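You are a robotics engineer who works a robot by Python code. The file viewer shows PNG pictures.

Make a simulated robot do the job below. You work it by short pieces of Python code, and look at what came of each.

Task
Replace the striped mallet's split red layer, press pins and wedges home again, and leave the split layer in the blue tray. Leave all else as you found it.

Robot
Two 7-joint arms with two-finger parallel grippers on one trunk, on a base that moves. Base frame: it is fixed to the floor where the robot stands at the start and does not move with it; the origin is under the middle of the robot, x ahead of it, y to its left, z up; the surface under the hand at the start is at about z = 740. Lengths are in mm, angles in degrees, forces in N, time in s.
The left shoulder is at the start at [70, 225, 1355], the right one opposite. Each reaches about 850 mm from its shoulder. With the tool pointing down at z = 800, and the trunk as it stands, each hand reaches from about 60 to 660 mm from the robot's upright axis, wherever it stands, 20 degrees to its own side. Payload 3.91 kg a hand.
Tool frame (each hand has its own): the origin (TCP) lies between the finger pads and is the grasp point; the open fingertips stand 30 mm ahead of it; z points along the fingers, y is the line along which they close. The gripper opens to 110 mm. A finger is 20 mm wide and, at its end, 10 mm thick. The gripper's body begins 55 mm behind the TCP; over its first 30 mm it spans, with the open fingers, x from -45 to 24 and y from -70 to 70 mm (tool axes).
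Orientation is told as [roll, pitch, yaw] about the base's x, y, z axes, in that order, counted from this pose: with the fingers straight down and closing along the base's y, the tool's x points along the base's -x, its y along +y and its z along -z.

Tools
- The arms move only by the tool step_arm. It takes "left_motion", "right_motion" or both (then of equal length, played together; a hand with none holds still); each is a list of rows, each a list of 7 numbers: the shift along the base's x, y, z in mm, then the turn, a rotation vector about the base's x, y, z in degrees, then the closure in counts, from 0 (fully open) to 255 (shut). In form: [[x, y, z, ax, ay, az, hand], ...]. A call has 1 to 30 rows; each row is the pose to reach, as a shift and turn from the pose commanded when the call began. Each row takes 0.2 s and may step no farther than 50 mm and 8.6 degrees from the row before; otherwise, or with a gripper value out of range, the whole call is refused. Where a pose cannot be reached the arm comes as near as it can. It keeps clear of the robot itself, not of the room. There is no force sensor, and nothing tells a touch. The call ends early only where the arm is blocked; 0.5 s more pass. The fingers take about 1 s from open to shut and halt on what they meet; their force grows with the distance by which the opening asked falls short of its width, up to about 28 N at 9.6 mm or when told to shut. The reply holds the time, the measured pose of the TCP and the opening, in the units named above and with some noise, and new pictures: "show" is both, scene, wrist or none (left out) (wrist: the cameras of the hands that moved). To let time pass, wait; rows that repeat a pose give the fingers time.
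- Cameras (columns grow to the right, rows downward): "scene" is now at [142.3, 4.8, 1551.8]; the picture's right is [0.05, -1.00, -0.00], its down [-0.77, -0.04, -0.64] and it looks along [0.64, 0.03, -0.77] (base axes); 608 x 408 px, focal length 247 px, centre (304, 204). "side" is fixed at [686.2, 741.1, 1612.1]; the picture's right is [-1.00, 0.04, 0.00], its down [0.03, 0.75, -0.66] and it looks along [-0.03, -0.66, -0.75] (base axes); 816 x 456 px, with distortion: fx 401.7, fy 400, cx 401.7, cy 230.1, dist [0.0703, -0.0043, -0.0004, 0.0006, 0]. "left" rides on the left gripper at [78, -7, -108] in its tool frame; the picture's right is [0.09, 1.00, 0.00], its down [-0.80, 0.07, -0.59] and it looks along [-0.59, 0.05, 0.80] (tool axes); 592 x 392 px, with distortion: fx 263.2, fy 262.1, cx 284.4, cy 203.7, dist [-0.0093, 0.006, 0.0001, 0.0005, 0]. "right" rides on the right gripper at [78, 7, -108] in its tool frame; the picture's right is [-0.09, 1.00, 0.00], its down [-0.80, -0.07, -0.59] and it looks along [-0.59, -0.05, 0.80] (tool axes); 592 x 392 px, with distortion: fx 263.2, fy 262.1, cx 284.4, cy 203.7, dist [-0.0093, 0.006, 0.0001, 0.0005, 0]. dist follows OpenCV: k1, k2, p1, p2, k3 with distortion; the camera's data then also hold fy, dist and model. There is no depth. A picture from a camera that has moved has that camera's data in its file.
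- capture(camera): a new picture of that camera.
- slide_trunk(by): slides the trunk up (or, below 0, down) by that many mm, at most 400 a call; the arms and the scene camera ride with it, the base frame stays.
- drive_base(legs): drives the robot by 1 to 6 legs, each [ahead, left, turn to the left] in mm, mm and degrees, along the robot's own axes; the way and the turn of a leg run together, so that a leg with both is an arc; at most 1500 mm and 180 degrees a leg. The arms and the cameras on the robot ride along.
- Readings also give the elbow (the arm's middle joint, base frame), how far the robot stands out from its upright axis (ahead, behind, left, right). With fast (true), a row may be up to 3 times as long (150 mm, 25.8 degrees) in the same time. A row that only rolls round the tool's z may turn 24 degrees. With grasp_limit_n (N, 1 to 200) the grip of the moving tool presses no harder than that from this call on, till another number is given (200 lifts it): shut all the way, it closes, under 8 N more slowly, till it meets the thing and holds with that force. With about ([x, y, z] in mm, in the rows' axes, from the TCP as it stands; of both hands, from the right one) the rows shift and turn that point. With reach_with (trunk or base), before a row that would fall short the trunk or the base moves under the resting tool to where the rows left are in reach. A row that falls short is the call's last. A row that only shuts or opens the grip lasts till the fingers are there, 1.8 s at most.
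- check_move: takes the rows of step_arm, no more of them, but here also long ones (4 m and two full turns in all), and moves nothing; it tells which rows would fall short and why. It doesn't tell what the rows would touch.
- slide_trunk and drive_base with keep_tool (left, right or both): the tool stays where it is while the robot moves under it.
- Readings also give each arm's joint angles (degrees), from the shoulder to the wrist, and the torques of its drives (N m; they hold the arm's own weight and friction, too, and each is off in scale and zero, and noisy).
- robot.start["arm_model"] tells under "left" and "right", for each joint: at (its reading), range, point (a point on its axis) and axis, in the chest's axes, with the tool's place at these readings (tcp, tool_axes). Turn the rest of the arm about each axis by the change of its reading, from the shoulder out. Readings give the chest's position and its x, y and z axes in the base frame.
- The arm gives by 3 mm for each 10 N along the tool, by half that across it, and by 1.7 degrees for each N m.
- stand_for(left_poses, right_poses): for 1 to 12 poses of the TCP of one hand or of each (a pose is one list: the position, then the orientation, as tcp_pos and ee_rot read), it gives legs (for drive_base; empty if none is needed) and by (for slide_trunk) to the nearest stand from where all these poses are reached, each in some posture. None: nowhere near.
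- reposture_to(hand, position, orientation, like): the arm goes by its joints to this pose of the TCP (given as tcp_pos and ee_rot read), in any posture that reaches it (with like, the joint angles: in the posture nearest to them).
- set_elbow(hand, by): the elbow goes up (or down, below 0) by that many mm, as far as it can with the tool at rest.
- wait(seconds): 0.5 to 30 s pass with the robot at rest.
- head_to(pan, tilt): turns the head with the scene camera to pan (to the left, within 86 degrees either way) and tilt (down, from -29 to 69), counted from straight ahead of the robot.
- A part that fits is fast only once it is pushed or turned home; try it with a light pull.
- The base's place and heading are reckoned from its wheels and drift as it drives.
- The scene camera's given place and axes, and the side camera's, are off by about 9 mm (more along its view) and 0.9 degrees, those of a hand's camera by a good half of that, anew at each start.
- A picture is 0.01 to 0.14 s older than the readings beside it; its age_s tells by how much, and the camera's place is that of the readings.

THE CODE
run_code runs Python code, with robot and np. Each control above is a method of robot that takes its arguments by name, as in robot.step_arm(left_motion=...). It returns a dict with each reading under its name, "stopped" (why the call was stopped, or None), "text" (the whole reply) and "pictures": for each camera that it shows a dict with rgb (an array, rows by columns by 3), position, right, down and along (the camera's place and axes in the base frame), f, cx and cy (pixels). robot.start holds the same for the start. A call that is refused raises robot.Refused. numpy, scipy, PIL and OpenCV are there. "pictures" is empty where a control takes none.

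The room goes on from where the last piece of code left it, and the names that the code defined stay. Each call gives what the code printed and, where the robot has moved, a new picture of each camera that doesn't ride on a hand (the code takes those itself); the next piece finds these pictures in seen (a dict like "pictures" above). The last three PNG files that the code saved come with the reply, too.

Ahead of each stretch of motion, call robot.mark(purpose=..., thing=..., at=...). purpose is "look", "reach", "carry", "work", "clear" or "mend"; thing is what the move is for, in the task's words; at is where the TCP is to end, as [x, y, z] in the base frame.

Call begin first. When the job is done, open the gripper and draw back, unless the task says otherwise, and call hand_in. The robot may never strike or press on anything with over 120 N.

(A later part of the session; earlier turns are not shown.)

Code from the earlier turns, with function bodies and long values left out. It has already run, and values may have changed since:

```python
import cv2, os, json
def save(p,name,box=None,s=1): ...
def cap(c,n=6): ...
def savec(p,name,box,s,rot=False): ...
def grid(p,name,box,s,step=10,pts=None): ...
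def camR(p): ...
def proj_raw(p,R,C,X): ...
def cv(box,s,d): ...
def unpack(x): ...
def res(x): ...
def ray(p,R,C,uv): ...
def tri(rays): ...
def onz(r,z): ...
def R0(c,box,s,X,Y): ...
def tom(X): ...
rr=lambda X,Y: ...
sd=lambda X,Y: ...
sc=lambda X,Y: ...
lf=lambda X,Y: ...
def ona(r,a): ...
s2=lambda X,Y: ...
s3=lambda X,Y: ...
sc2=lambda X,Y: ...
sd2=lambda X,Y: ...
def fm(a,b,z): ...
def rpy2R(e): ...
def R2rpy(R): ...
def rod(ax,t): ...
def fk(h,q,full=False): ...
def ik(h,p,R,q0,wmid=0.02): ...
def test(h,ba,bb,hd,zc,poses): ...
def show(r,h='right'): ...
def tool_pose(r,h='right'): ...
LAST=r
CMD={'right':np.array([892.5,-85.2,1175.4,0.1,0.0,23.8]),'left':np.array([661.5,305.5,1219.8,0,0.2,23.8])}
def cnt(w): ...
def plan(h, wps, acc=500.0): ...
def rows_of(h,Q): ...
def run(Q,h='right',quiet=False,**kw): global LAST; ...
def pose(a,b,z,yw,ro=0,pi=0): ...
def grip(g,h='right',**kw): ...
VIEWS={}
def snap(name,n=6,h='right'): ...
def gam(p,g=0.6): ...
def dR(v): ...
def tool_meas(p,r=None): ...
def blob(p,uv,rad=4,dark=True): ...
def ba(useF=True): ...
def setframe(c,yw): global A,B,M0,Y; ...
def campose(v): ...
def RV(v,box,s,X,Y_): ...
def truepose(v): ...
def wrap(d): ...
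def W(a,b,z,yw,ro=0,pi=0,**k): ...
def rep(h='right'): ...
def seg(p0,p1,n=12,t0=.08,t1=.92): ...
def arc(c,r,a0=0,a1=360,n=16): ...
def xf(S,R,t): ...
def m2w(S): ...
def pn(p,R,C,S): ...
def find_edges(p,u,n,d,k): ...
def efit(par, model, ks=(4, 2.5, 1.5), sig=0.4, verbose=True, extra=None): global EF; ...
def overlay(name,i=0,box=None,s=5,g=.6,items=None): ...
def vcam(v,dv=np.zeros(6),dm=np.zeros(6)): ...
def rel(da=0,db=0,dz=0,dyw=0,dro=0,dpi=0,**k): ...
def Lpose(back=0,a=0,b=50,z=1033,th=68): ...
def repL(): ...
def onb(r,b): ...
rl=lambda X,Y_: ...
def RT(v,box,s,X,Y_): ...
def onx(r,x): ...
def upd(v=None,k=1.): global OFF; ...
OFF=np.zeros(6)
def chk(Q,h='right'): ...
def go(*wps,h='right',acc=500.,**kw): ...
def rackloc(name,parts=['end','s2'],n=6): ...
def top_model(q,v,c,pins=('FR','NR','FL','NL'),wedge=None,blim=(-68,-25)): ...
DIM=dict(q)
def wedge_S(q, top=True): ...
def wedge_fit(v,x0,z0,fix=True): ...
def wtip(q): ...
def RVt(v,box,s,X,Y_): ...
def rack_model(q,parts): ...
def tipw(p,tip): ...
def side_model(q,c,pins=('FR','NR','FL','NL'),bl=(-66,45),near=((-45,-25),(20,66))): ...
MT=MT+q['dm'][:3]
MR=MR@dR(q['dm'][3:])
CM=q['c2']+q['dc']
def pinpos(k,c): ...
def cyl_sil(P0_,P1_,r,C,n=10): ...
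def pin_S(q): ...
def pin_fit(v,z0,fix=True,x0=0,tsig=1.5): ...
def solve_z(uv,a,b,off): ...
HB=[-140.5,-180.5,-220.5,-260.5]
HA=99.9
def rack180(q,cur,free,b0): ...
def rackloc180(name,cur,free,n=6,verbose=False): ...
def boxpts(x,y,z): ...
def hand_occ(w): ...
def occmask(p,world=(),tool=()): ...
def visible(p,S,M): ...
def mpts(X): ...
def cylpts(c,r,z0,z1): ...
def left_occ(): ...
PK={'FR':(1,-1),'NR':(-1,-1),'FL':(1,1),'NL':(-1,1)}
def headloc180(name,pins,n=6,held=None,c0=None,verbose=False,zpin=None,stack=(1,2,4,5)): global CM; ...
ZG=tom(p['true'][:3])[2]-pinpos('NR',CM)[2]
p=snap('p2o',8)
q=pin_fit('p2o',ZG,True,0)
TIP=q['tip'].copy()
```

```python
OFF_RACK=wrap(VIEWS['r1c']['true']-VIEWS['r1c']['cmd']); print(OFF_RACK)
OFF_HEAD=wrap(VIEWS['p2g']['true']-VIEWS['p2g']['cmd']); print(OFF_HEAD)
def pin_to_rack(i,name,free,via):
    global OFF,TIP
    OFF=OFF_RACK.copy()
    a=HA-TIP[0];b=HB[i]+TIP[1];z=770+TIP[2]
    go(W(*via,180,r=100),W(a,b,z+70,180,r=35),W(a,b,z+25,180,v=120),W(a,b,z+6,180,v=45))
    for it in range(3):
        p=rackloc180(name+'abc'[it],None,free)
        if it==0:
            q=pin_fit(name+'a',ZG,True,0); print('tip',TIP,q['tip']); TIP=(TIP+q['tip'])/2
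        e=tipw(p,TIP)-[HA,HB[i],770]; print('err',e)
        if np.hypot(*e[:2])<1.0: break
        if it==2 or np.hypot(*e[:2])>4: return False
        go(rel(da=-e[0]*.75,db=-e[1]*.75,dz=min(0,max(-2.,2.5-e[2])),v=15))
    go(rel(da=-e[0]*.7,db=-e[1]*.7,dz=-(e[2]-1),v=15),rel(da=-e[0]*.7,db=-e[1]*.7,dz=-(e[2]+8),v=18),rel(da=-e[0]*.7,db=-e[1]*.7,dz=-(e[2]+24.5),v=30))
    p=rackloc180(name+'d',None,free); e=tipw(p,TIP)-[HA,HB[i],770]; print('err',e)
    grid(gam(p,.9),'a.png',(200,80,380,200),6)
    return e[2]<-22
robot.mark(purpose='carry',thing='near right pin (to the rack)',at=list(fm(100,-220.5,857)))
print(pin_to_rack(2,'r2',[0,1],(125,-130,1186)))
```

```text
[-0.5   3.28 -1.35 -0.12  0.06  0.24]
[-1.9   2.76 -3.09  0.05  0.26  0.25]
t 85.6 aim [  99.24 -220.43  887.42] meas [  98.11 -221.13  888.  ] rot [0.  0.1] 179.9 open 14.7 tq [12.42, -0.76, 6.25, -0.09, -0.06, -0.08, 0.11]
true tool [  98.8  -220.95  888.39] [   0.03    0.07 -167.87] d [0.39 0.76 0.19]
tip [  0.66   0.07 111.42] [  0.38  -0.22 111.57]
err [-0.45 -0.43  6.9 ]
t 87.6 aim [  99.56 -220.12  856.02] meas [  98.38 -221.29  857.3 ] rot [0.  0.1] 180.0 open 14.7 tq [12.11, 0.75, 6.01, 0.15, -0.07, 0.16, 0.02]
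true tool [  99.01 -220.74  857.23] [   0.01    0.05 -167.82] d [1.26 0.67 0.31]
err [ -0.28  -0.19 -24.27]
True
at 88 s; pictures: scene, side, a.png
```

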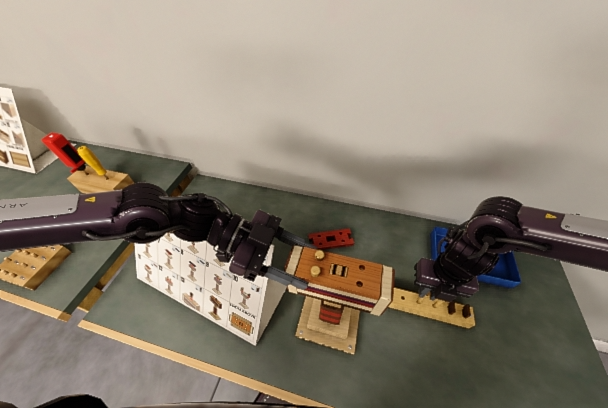

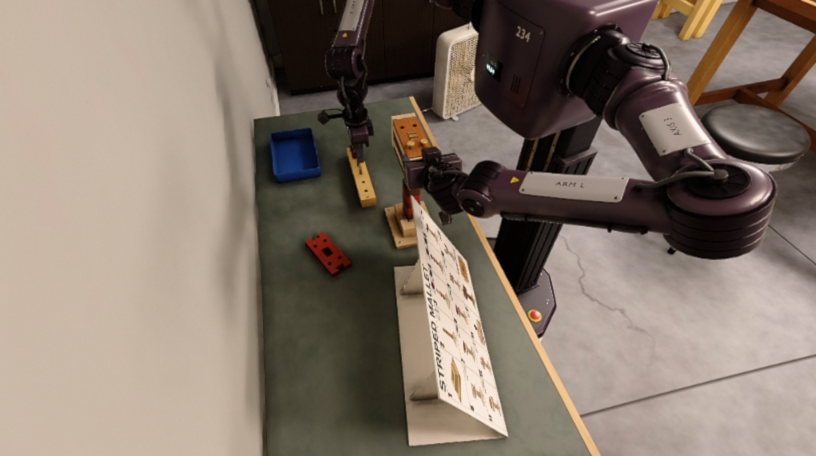

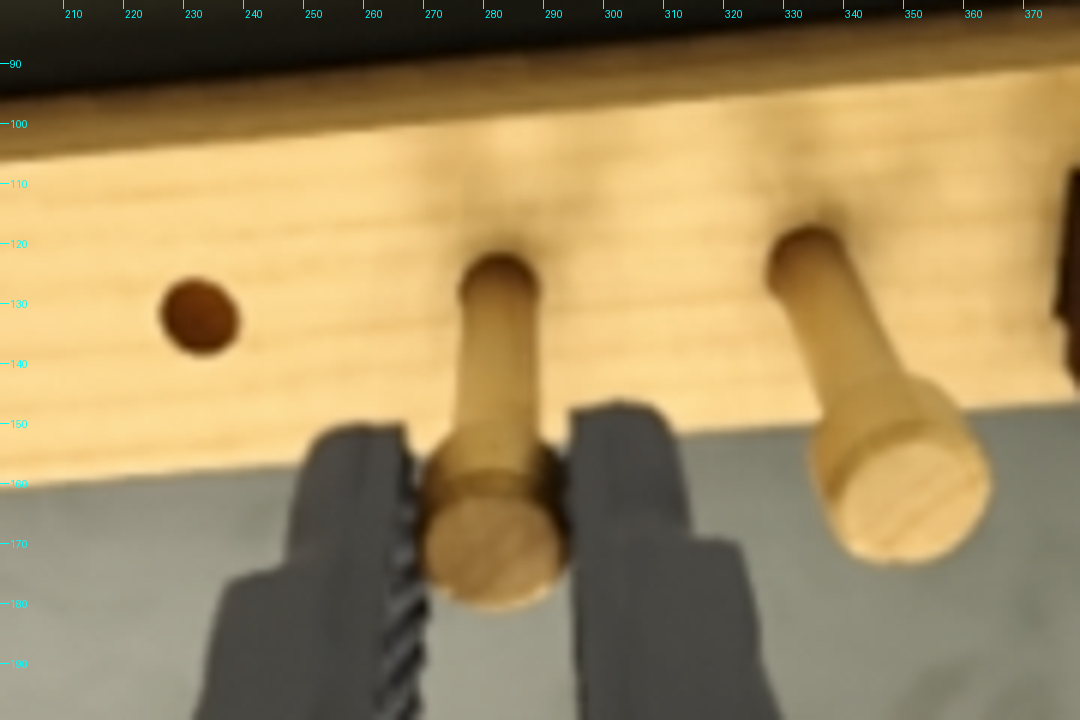

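```python
def release_rack(thing):
    t=tom(CMD['right'][:3]+OFF[:3]); robot.mark(purpose='clear',thing=thing,at=list(fm(t[0],t[1],900)))
    grip(cnt(29),quiet=True); return t
def to_pin(k,t,name,pins,thing):
    global OFF
    OFF=OFF_HEAD.copy(); OFF[3:]=[0,.2,.2]; x=pinpos(k,CM)
    robot.mark(purpose='reach',thing=thing,at=list(fm(x[0],x[1],1083)))
    go(rel(dz=45,r=30,v=150),W(125,max(t[1]+60,-150),1090,180,r=90,g=cnt(32)),W(x[0],x[1],1130,180,r=28),W(x[0],x[1],1105,180,v=90),W(x[0],x[1],1088,180,v=45))
    p=headloc180(name,pins); overlay('a.png',0,(130,60,460,230),4)
    e=pinpos(k,CM)-tom(p['true'][:3]); print(e); return e
t=release_rack('near right pin')
e=to_pin('FL',t,'p3a',['FL','NL'],'far left pin')
grid(cap('scene',4),'b.png',(200,170,420,330),5)
```

```text
t 93.5 aim [  14.45   37.67 1088.  ] meas [  15.51   38.55 1089.  ] rot [0. 0.] 179.9 open 31.6 tq [13.91, 3.76, 5.56, -4.71, -0.17, 0.06, 0.05]
head [-0.84  2.58  0.83 -0.89] tool [  15.29   38.94 1088.7 ] [  -0.01   -0.07 -167.99]
a.png (130, 60, 460, 230) 4
[ -0.63   0.05 -38.23]
at 94 s; pictures: scene, side, a.png, b.png
```

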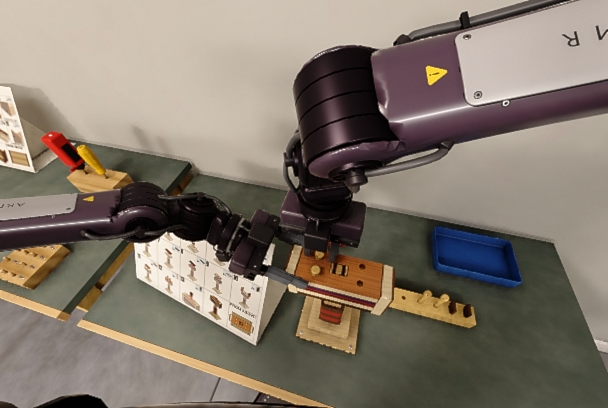

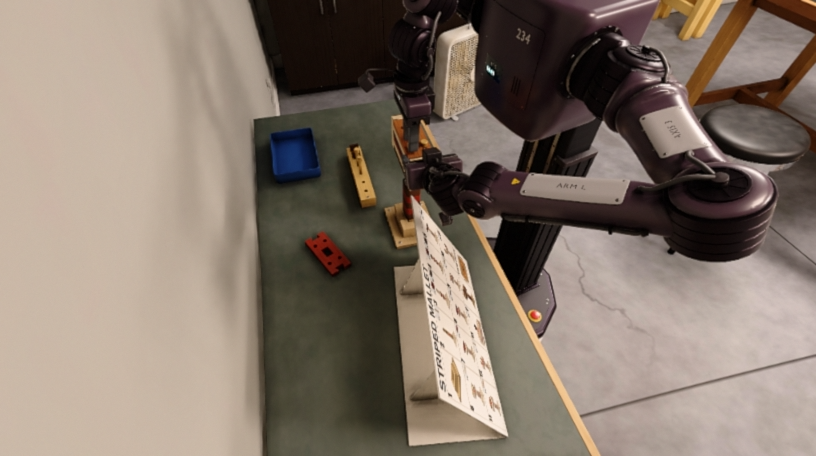

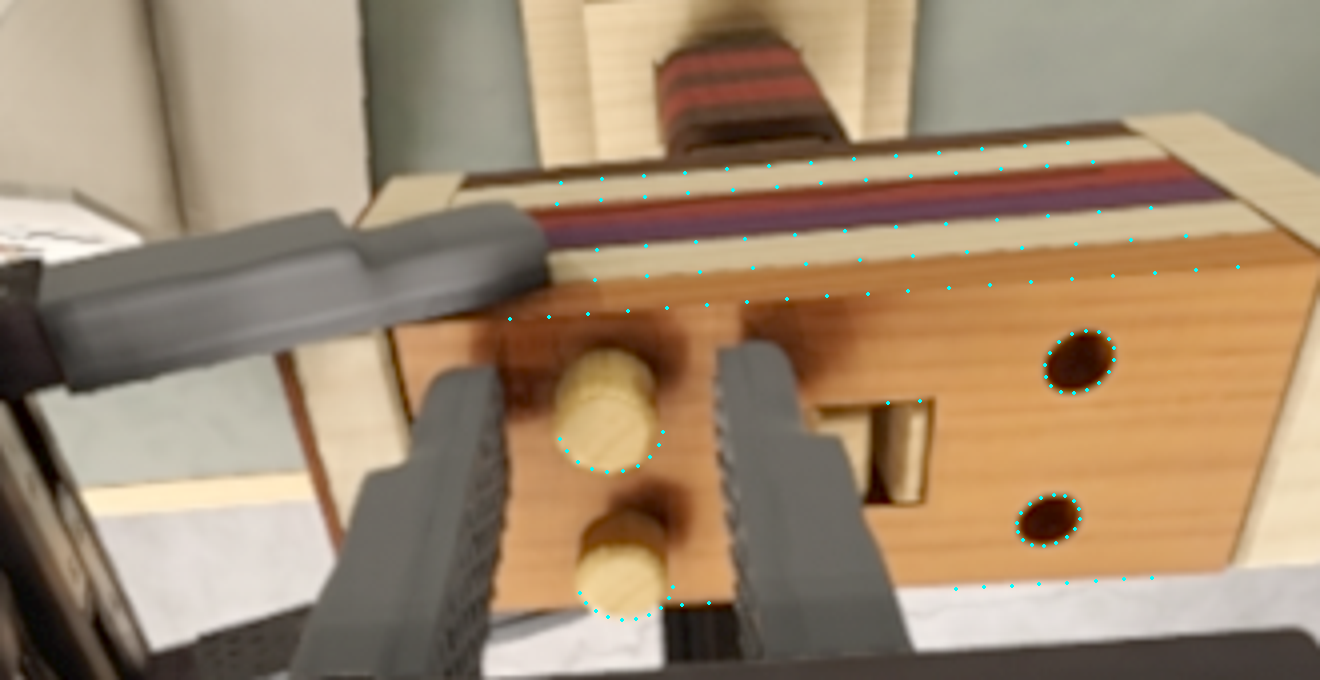

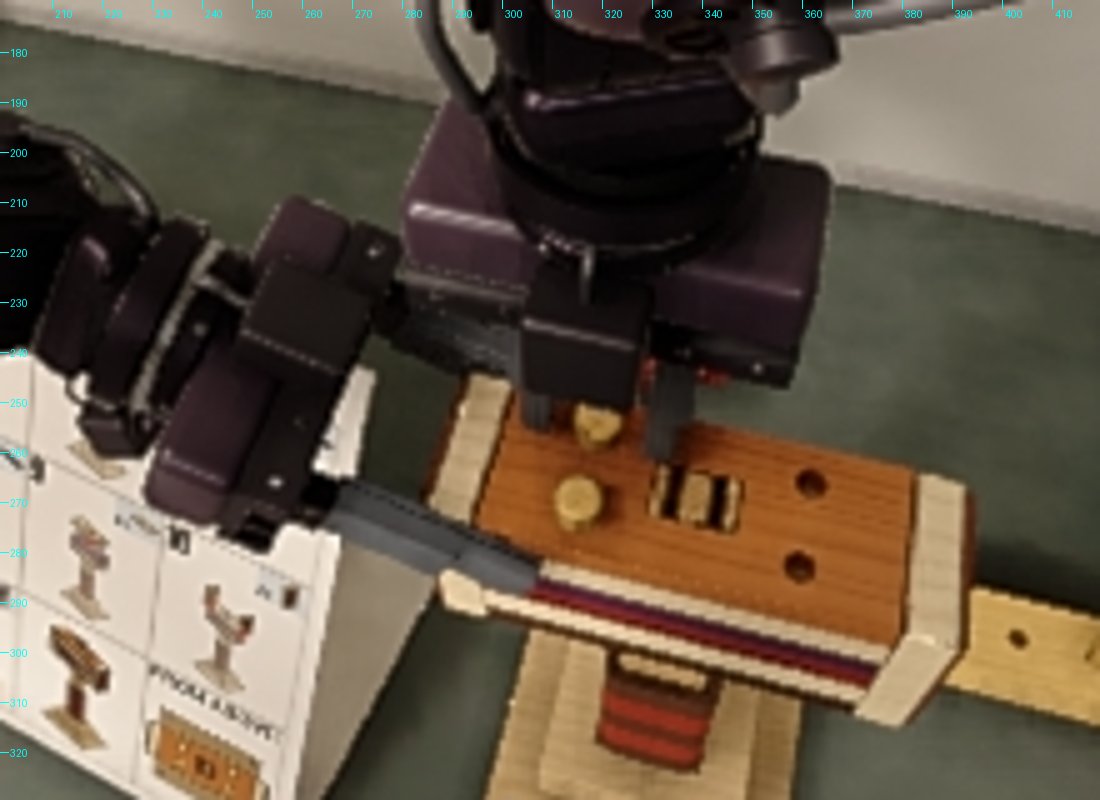

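```python
def pull_pin(k,e,name,pins,thing):
    global ZG,TIP
    go(rel(da=e[0]*.7,db=e[1]*.7,dz=e[2]+32.3,v=20))
    x=pinpos(k,CM); robot.mark(purpose='work',thing=thing+' (pull out)',at=list(fm(x[0],x[1],1185)))
    grip(255); p=headloc180(name+'g',pins); e=pinpos(k,CM)-tom(p['true'][:3]); ZG=-e[2]; print(e)
    go(rel(dz=16,v=20),rel(dz=100,v=70));repL()
    p=snap(name+'o',8)
    q=pin_fit(name+'o',ZG,True,0); TIP=q['tip'].copy(); print(q['c'],q['t'],q['r'],TIP); overlay('b.png',0,(180,60,420,240),5)
    return 13<LAST['right_opening']<16 and np.hypot(*TIP[:2])<2.5
e[1]+=.5
ok=pull_pin('FL',e,'p3',['FL','NL'],'far left pin'); print(ok)
```

```text
t 94.2 aim [  14.01   38.06 1082.07] meas [  15.39   37.56 1084.  ] rot [0. 0.] 180.0 open 31.6 tq [12.42, 2.67, 5.38, -5.24, -0.02, -0.1, 0.03]
t 95.0 aim [  14.01   38.06 1082.07] meas [  15.65   37.81 1083.9 ] rot [0. 0.] 180.0 open 14.8 tq [12.87, 2.89, 5.12, -5.02, -0.22, -0.03, 0.05]
head [-1.16  1.91  0.71 -0.91] tool [  15.16   38.41 1083.73] [   0.06   -0.05 -167.93]
[ -0.81  -0.1  -33.39]
t 97.7 aim [  14.01   38.06 1182.07] meas [  14.44   38.37 1186.7 ] rot [0. 0.] 179.9 open 14.8 tq [10.9, 2.9, 4.63, -6.65, -0.01, -0.02, 0.11]
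L t 97.7 cmd [   1.7    77.82 1041.24] meas [   0.03   77.98 1044.4 ] rot [0.2, -68.4, -78.3] open 57.7 tq [6.45, -0.88, 5.58, 0.58, 0.39, -0.09, -0.06] q [100.0, 64.5, -121.7, 127.5, -13.5, 33.2, 60.8]
[-0.28 -0.03 33.29] 0.5991682282200989 0.3788198752099148 [  0.56  -0.56 112.78]
b.png (180, 60, 420, 240) 5
True
at 98 s; pictures: scene, side, b.png
```

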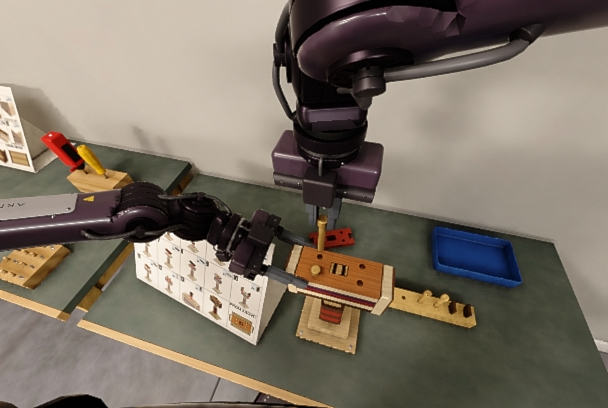

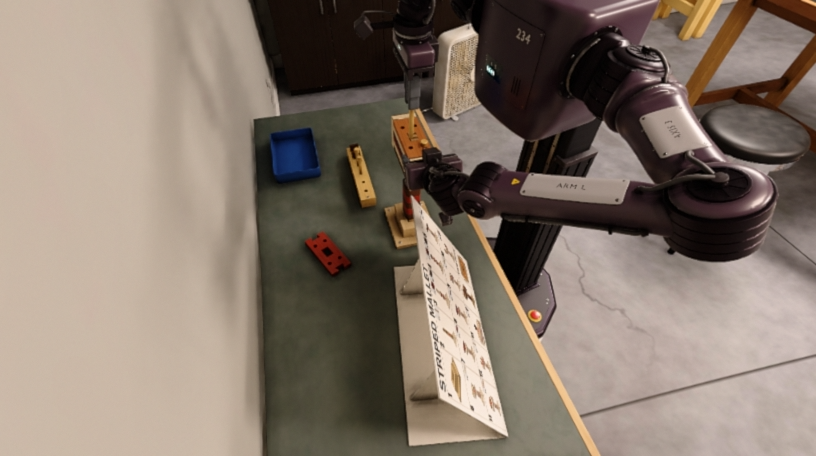

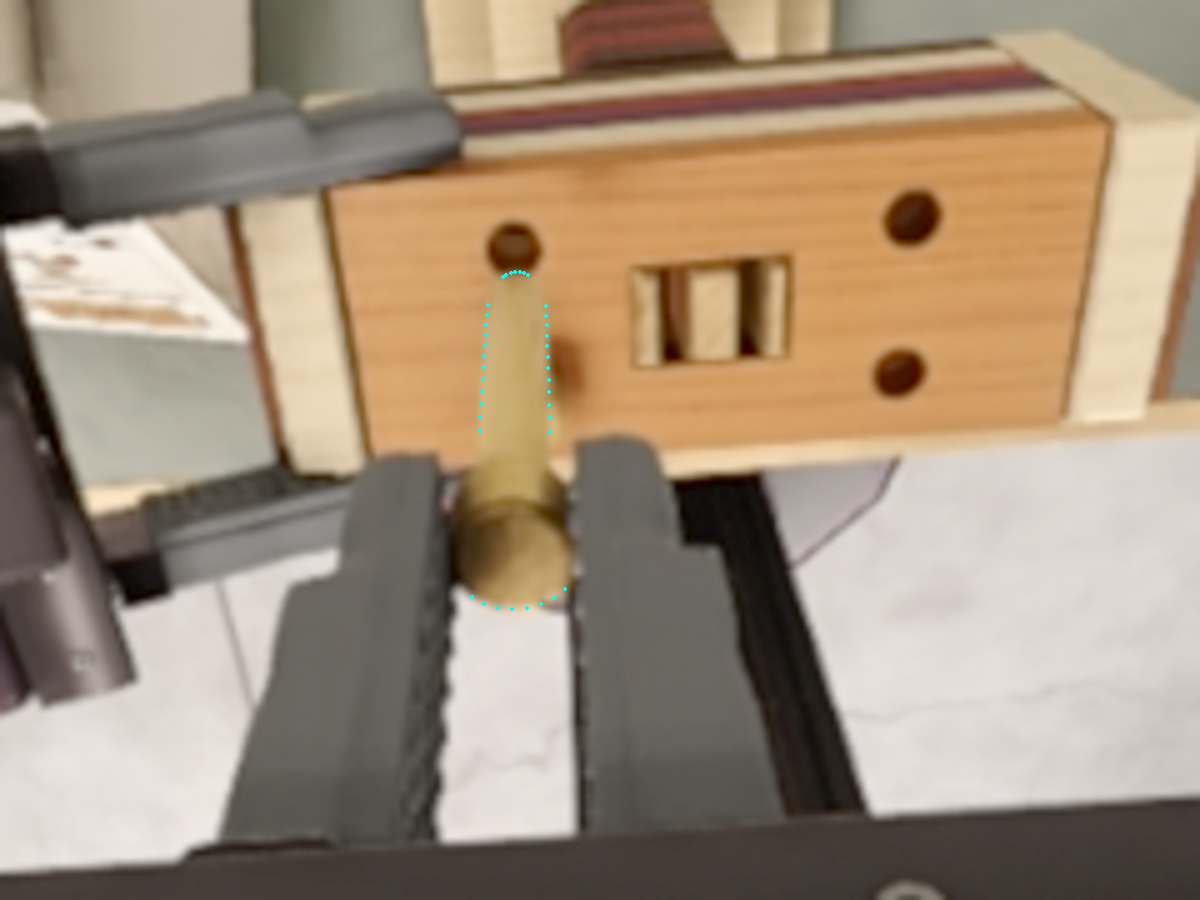

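```python
robot.mark(purpose='carry',thing='far left pin (to the rack)',at=list(fm(100,-180.5,858)))
ok=pin_to_rack(1,'r3',[0],(125,-120,1186)); print(ok)
```

```text
t 101.3 aim [  99.34 -181.06  888.78] meas [  98.57 -183.18  891.7 ] rot [-0.1  0. ] 179.9 open 14.8 tq [12.55, -1.17, 6.2, -0.4, -0.01, -0.13, 0.08]
true tool [  99.   -183.92  891.27] [  -0.05   -0.07 -167.93] d [ 1.02 -0.14  0.12]
tip [  0.56  -0.56 112.78] [ -0.22  -0.58 112.95]
err [-0.86 -2.75  8.4 ]
t 101.9 aim [  99.99 -178.99  886.78] meas [  98.06 -180.31  888.8 ] rot [0. 0.] 180.0 open 14.8 tq [13.05, -0.42, 6.17, -0.48, -0.04, -0.09, 0.12]
true tool [  99.43 -180.78  889.09] [   0.05   -0.05 -167.88] d [1.29 0.59 0.21]
err [-0.39  0.19  6.23]
t 104.0 aim [ 100.27 -179.13  856.06] meas [  99.58 -179.41  858.  ] rot [0. 0.] 180.0 open 14.8 tq [13.2, 0.5, 5.98, 0.21, 0.05, 0.03, 0.12]
true tool [ 100.08 -179.68  858.33] [   0.04   -0.08 -167.83] d [1.07 0.59 0.23]
err [  0.18   1.32 -24.54]
True
at 104 s; pictures: scene, side, a.png
```

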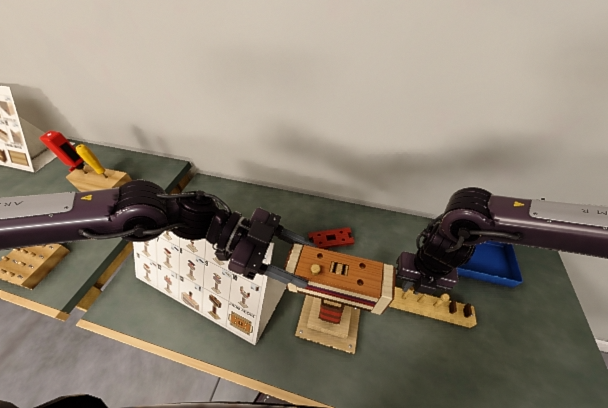

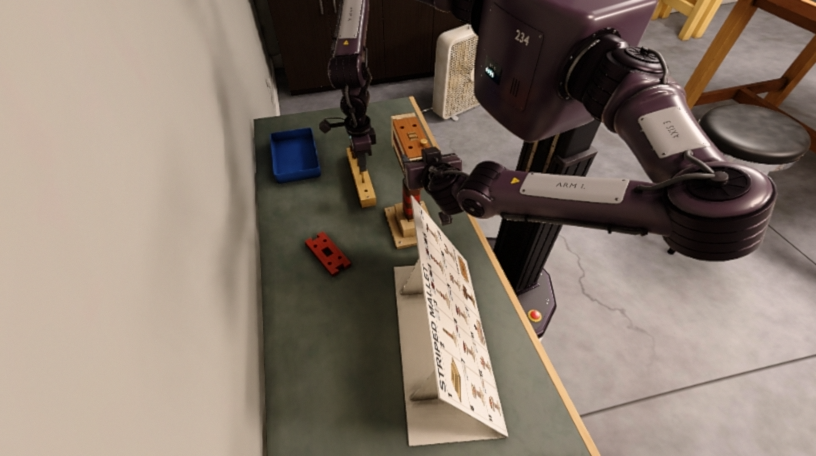

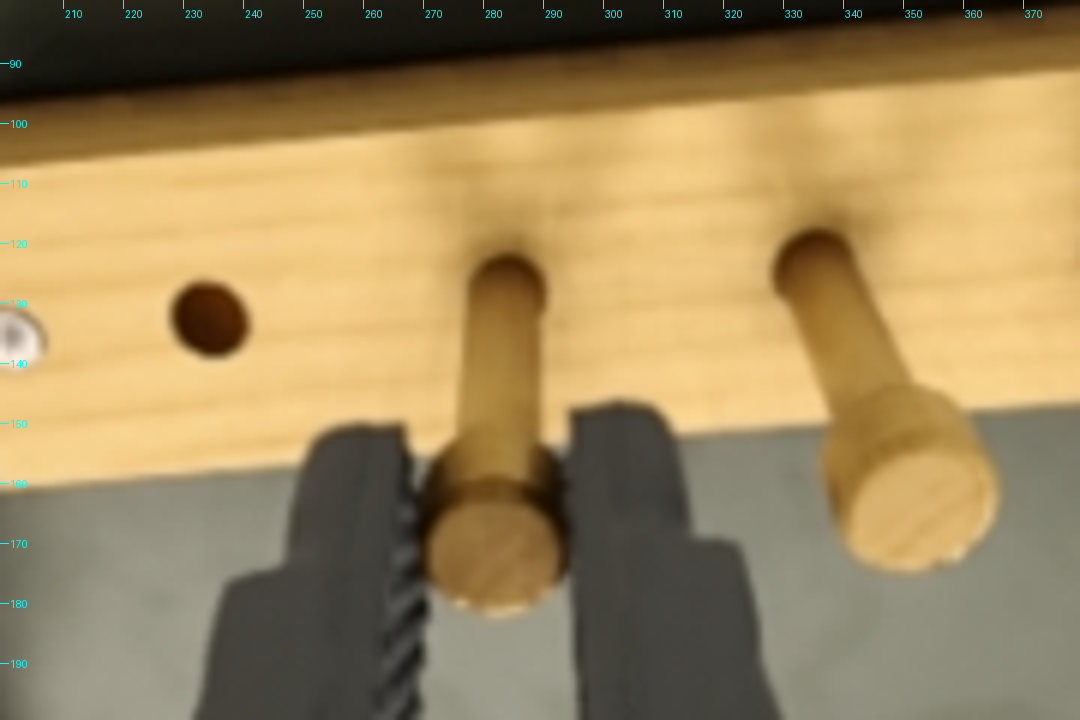

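```python
def rack180(q,cur,free,b0):
    z=770.;S=[]
    for i in free: S.append(arc((HA,HB[i],z),q.get('hr',5.3),0,360,14))
    if cur is not None: S.append(arc((HA,HB[cur],z),q.get('hr',5.3),-65,65,9))
    lo=max(b0-90,-352);hi=min(b0+90,-112)
    S+=[seg((122,lo,z),(122,hi,z),16),seg((77.7,b0+12,z),(77.7,hi,z),8)]
    if b0<-230: S.append(seg((78,-355.3,z),(122,-355.3,z),8))
    if b0>-200: S.append(seg((78,q.get('le',LE),z),(122,q.get('le',LE),z),12))
    return np.vstack(S)
LE=-108.
p=VIEWS['r3b'];t=p['true'];Rt=rpy2R(t[3:])
q=efit(dict(le=(-108,5)),lambda q:[(p,Rt@MR,t[:3]+Rt@MT,m2w(seg((78,q['le'],770),(122,q['le'],770),12)))],ks=(8,3)); LE=q['le']; overlay('c.png',0,(150,70,330,200),4)
t=release_rack('far left pin')
e=to_pin('NL',t,'p4a',['NL'],'near left pin')
```

```text
le -105.19 +- 0.11
  n [(12, 12)] med px [0.07]
c.png (150, 70, 330, 200) 4
t 109.3 aim [ -15.51   38.78 1088.  ] meas [ -13.14   38.05 1089.5 ] rot [ 0.  -0.1] 179.9 open 31.7 tq [11.77, 4.03, 5.41, -5.38, -0.09, -0.01, 0.06]
head [-0.88  1.88  1.16 -0.75] tool [ -13.78   38.52 1089.33] [   0.08   -0.12 -168.03]
a.png (130, 60, 460, 230) 4
[ -1.56   0.2  -38.54]
at 109 s; pictures: scene, side, c.png, a.png
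```

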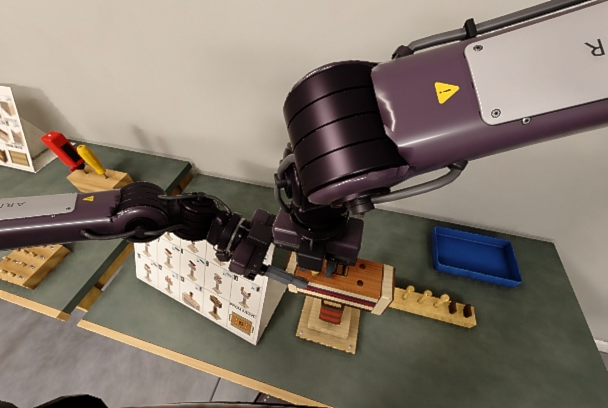

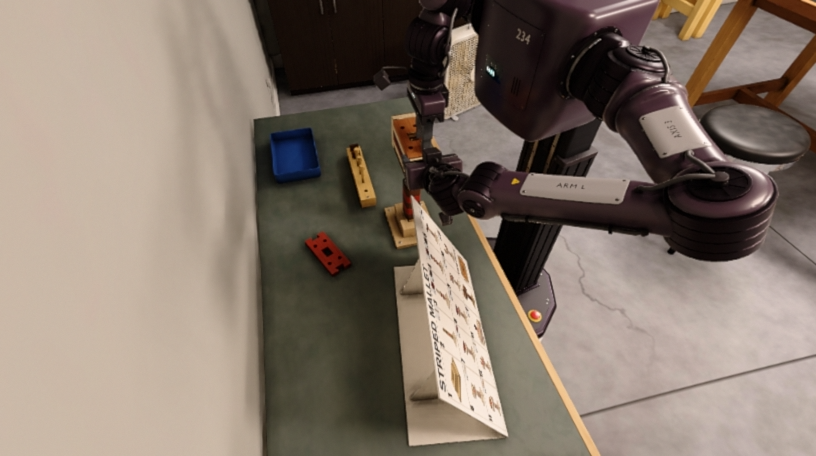

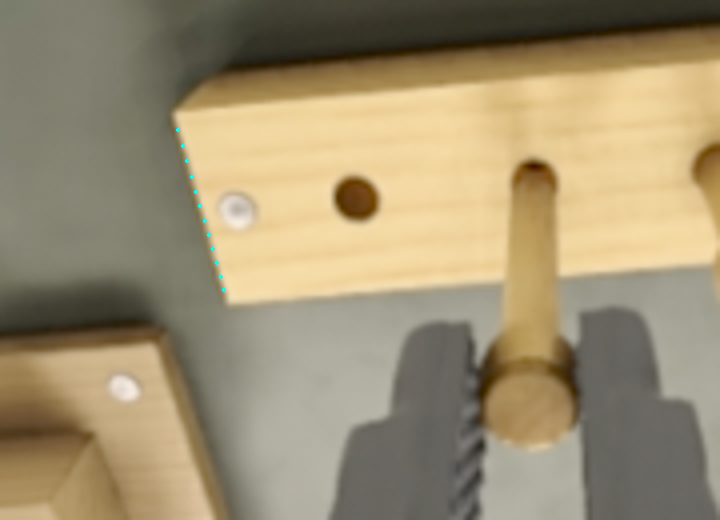

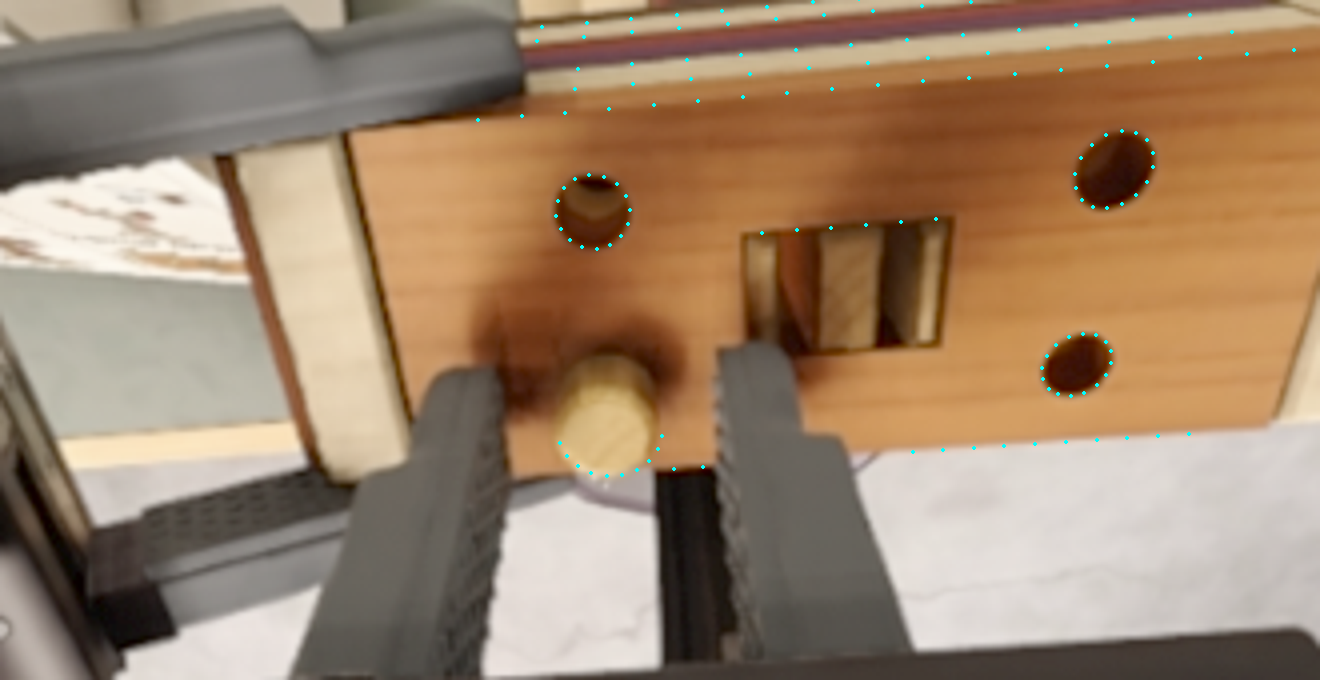

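```python
e[1]+=1.0; e[2]-=.5
ok=pull_pin('NL',e,'p4',['NL'],'near left pin'); print(ok)
```

```text
t 110.2 aim [ -16.61   39.62 1081.26] meas [ -15.24   39.21 1083.8 ] rot [ 0.1 -0.1] 179.9 open 31.7 tq [11.62, 2.96, 4.73, -5.35, -0.01, -0.18, -0.02]
t 111.1 aim [ -16.61   39.62 1081.26] meas [ -15.22   39.31 1083.5 ] rot [ 0.1 -0.1] 179.9 open 14.6 tq [12.07, 3.57, 4.8, -5.26, -0.18, 0.07, 0.13]
head [-1.25  2.2   1.11 -0.72] tool [ -15.88   39.42 1083.32] [   0.17   -0.19 -168.02]
[  0.15  -0.4  -32.58]
t 113.8 aim [ -16.61   39.62 1181.26] meas [ -14.5   41.2 1186.8] rot [ 0.1 -0.1] 179.9 open 14.6 tq [10.56, 4.37, 4.63, -6.38, -0.01, -0.09, 0.1]
L t 113.8 cmd [   1.7    77.82 1041.24] meas [   0.18   77.74 1043.7 ] rot [0.1, -68.4, -78.3] open 57.7 tq [6.6, -2.2, 5.72, -0.3, 0.75, -0.06, -0.07] q [100.5, 64.3, -122.3, 127.4, -13.1, 33.2, 61.0]
[ 0.98  0.11 32.63] 0.07673062638457225 -0.2943814042977646 [  1.09   0.52 112.13]
b.png (180, 60, 420, 240) 5
True
at 114 s; pictures: scene, side, b.png
```

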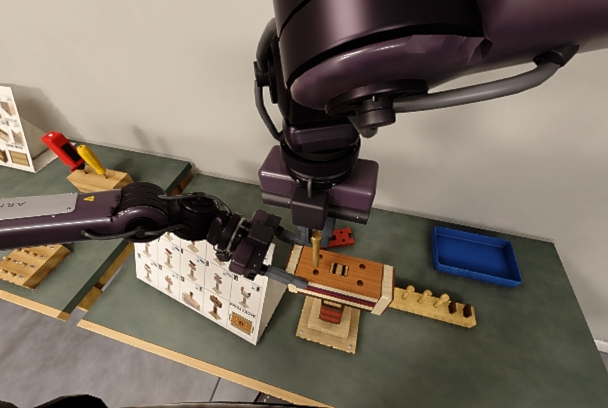

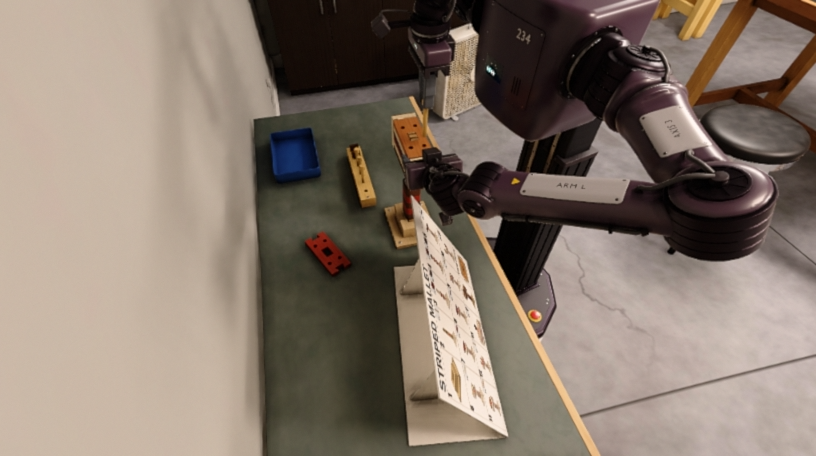

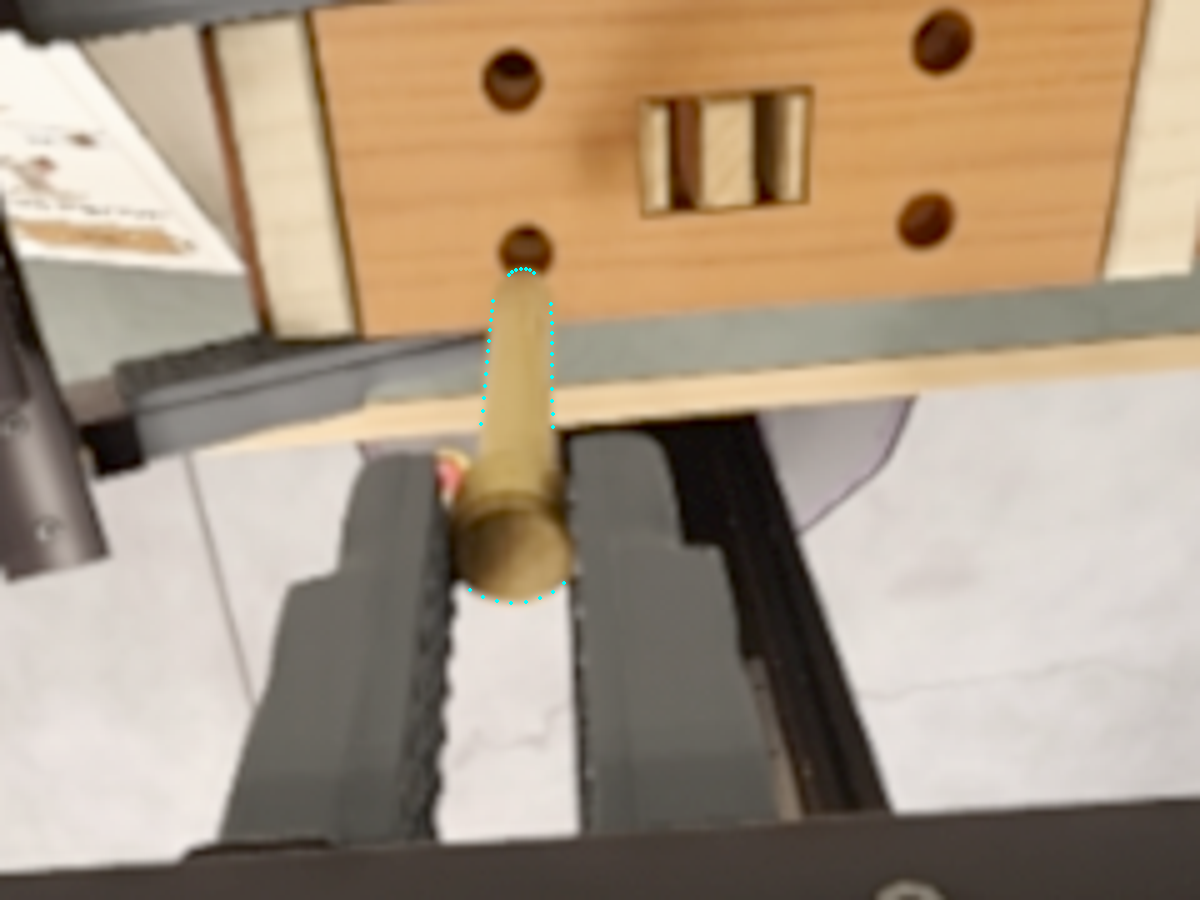

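```python
robot.mark(purpose='carry',thing='near left pin (to the rack)',at=list(fm(100,-140.5,858)))
OFF_RACK=(OFF_RACK+wrap(VIEWS['r3d']['true']-VIEWS['r3d']['cmd']))/2
ok=pin_to_rack(0,'r4',[],(120,-105,1186)); print(ok)
```

```text
t 117.3 aim [  98.81 -139.98  888.13] meas [  99.69 -139.34  889.3 ] rot [ 0.1 -0.1] 179.9 open 14.6 tq [14.69, 0.24, 6.59, -0.71, -0.04, -0.08, 0.05]
true tool [ 100.42 -139.87  889.73] [   0.17   -0.13 -167.94] d [ 1.13 -0.36  0.2 ]
tip [  1.09   0.52 112.13] [  1.03   0.41 112.22]
err [ 1.32 -0.17  7.56]
t 117.8 aim [  97.82 -139.86  886.13] meas [  98.73 -140.47  889.1 ] rot [ 0.1 -0.1] 179.9 open 14.6 tq [14.19, 0.47, 6.27, -0.07, 0.03, -0.07, 0.16]
true tool [  99.54 -140.25  889.04] [   0.19   -0.12 -167.93] d [1.05 0.52 0.06]
err [ 0.46 -0.58  6.86]
t 119.9 aim [  97.49 -139.46  854.76] meas [  96.98 -139.58  857.8 ] rot [ 0.1 -0.1] 179.9 open 14.6 tq [13.35, 0.69, 6.34, -0.4, -0.02, 0.02, 0.03]
true tool [  97.9  -140.18  857.15] [   0.19   -0.12 -167.97] d [ 1.53  0.07 -0.02]
err [ -1.18  -0.51 -25.02]
True
at 120 s; pictures: scene, side, a.png
```

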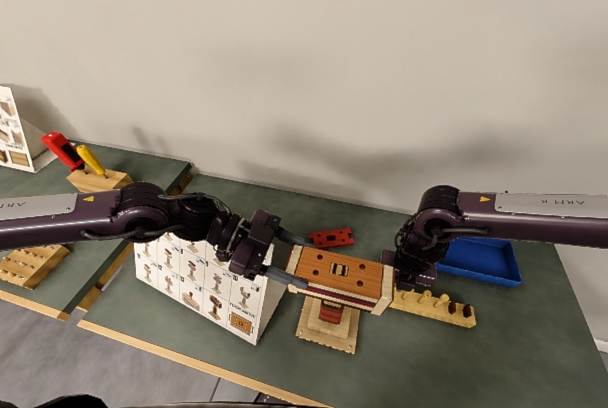

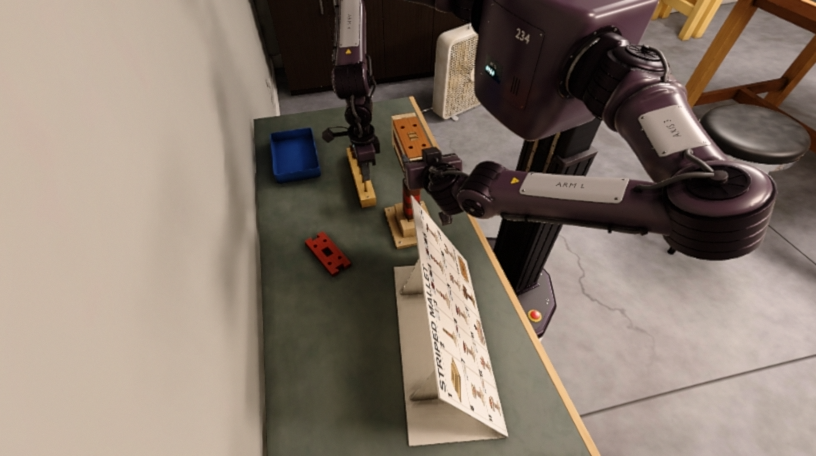

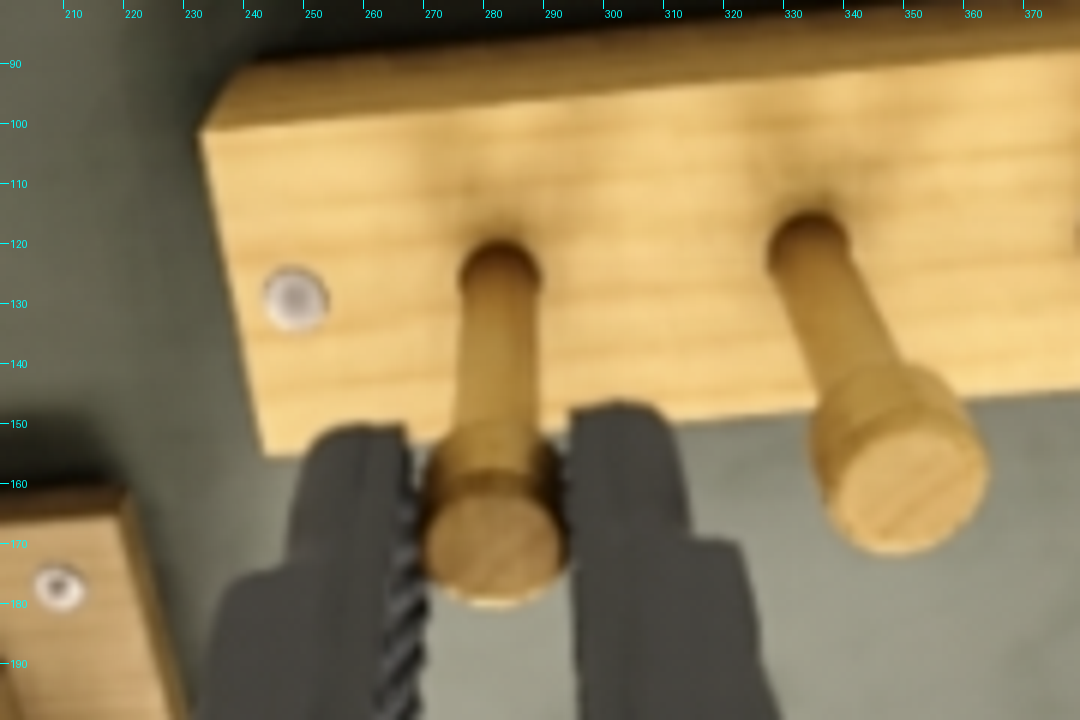

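```python
t=release_rack('near left pin')
robot.mark(purpose='clear',thing="striped mallet's head",at=list(Lpose(120)[:3]))
run(np.array([np.r_[CMD['left']+[0,0,2,0,0,0],255],np.r_[CMD['left']+[0,0,2,0,0,0],cnt(80)],np.r_[CMD['left']+[0,0,2,0,0,0],cnt(80)],np.r_[CMD['left']+[0,0,2,0,0,0],cnt(80)]]),'left',quiet=True); repL()
assert LAST['left_opening']>70
go(dict(p=Lpose(120,a=1.7),v=120,g=cnt(100)),h='left',quiet=True); repL()
OFF=OFF_HEAD.copy(); OFF[3:]=[0,0,0]; OFF[2]+=1.5
robot.mark(purpose='reach',thing='top (orange) layer',at=list(fm(0,0,1069)))
go(rel(dz=45,r=30,v=150),W(125,-125,1090,135,r=90,g=cnt(76)),W(0,0,1130,89.6,r=28),W(0,0,1105,89.6,v=90),W(0,0,1088,89.6,v=45))
p=snap('o1',8); print(tom(truepose('o1')[:3]),truepose('o1')[3:])
grid(gam(p),'a.png',(150,0,420,240),5)
save(cap('left',4),'b.png',None,2)
```

```text
L t 123.2 cmd [   1.7    77.82 1043.24] meas [   0.23   78.44 1044.7 ] rot [-0.2, -68.3, -77.6] open 79.7 tq [7.16, -1.37, 6.84, 0.97, 1.29, 0.58, -0.08] q [100.5, 64.9, -122.4, 127.9, -13.2, 32.9, 60.9]
L t 125.4 cmd [   1.7   189.08 1089.19] meas [  -0.51  189.98 1090.4 ] rot [0.2, -67.9, -77.8] open 103.0 tq [5.54, -4.43, 7.87, -0.53, 1.12, 0.58, 0.09] q [110.6, 82.2, -118.9, 123.8, -33.6, 52.3, 52.9]
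t 130.0 aim [   0.    0. 1088.] meas [   1.35   -0.75 1088.4 ] rot [-0.2  0.1] 89.6 open 75.9 tq [12.29, 2.33, 5.46, -4.95, -0.16, 0.05, 0.08]
[   0.76   -0.5  1087.57] [ -0.14   0.05 101.73]
at 130 s; pictures: scene, side, a.png, b.png
```

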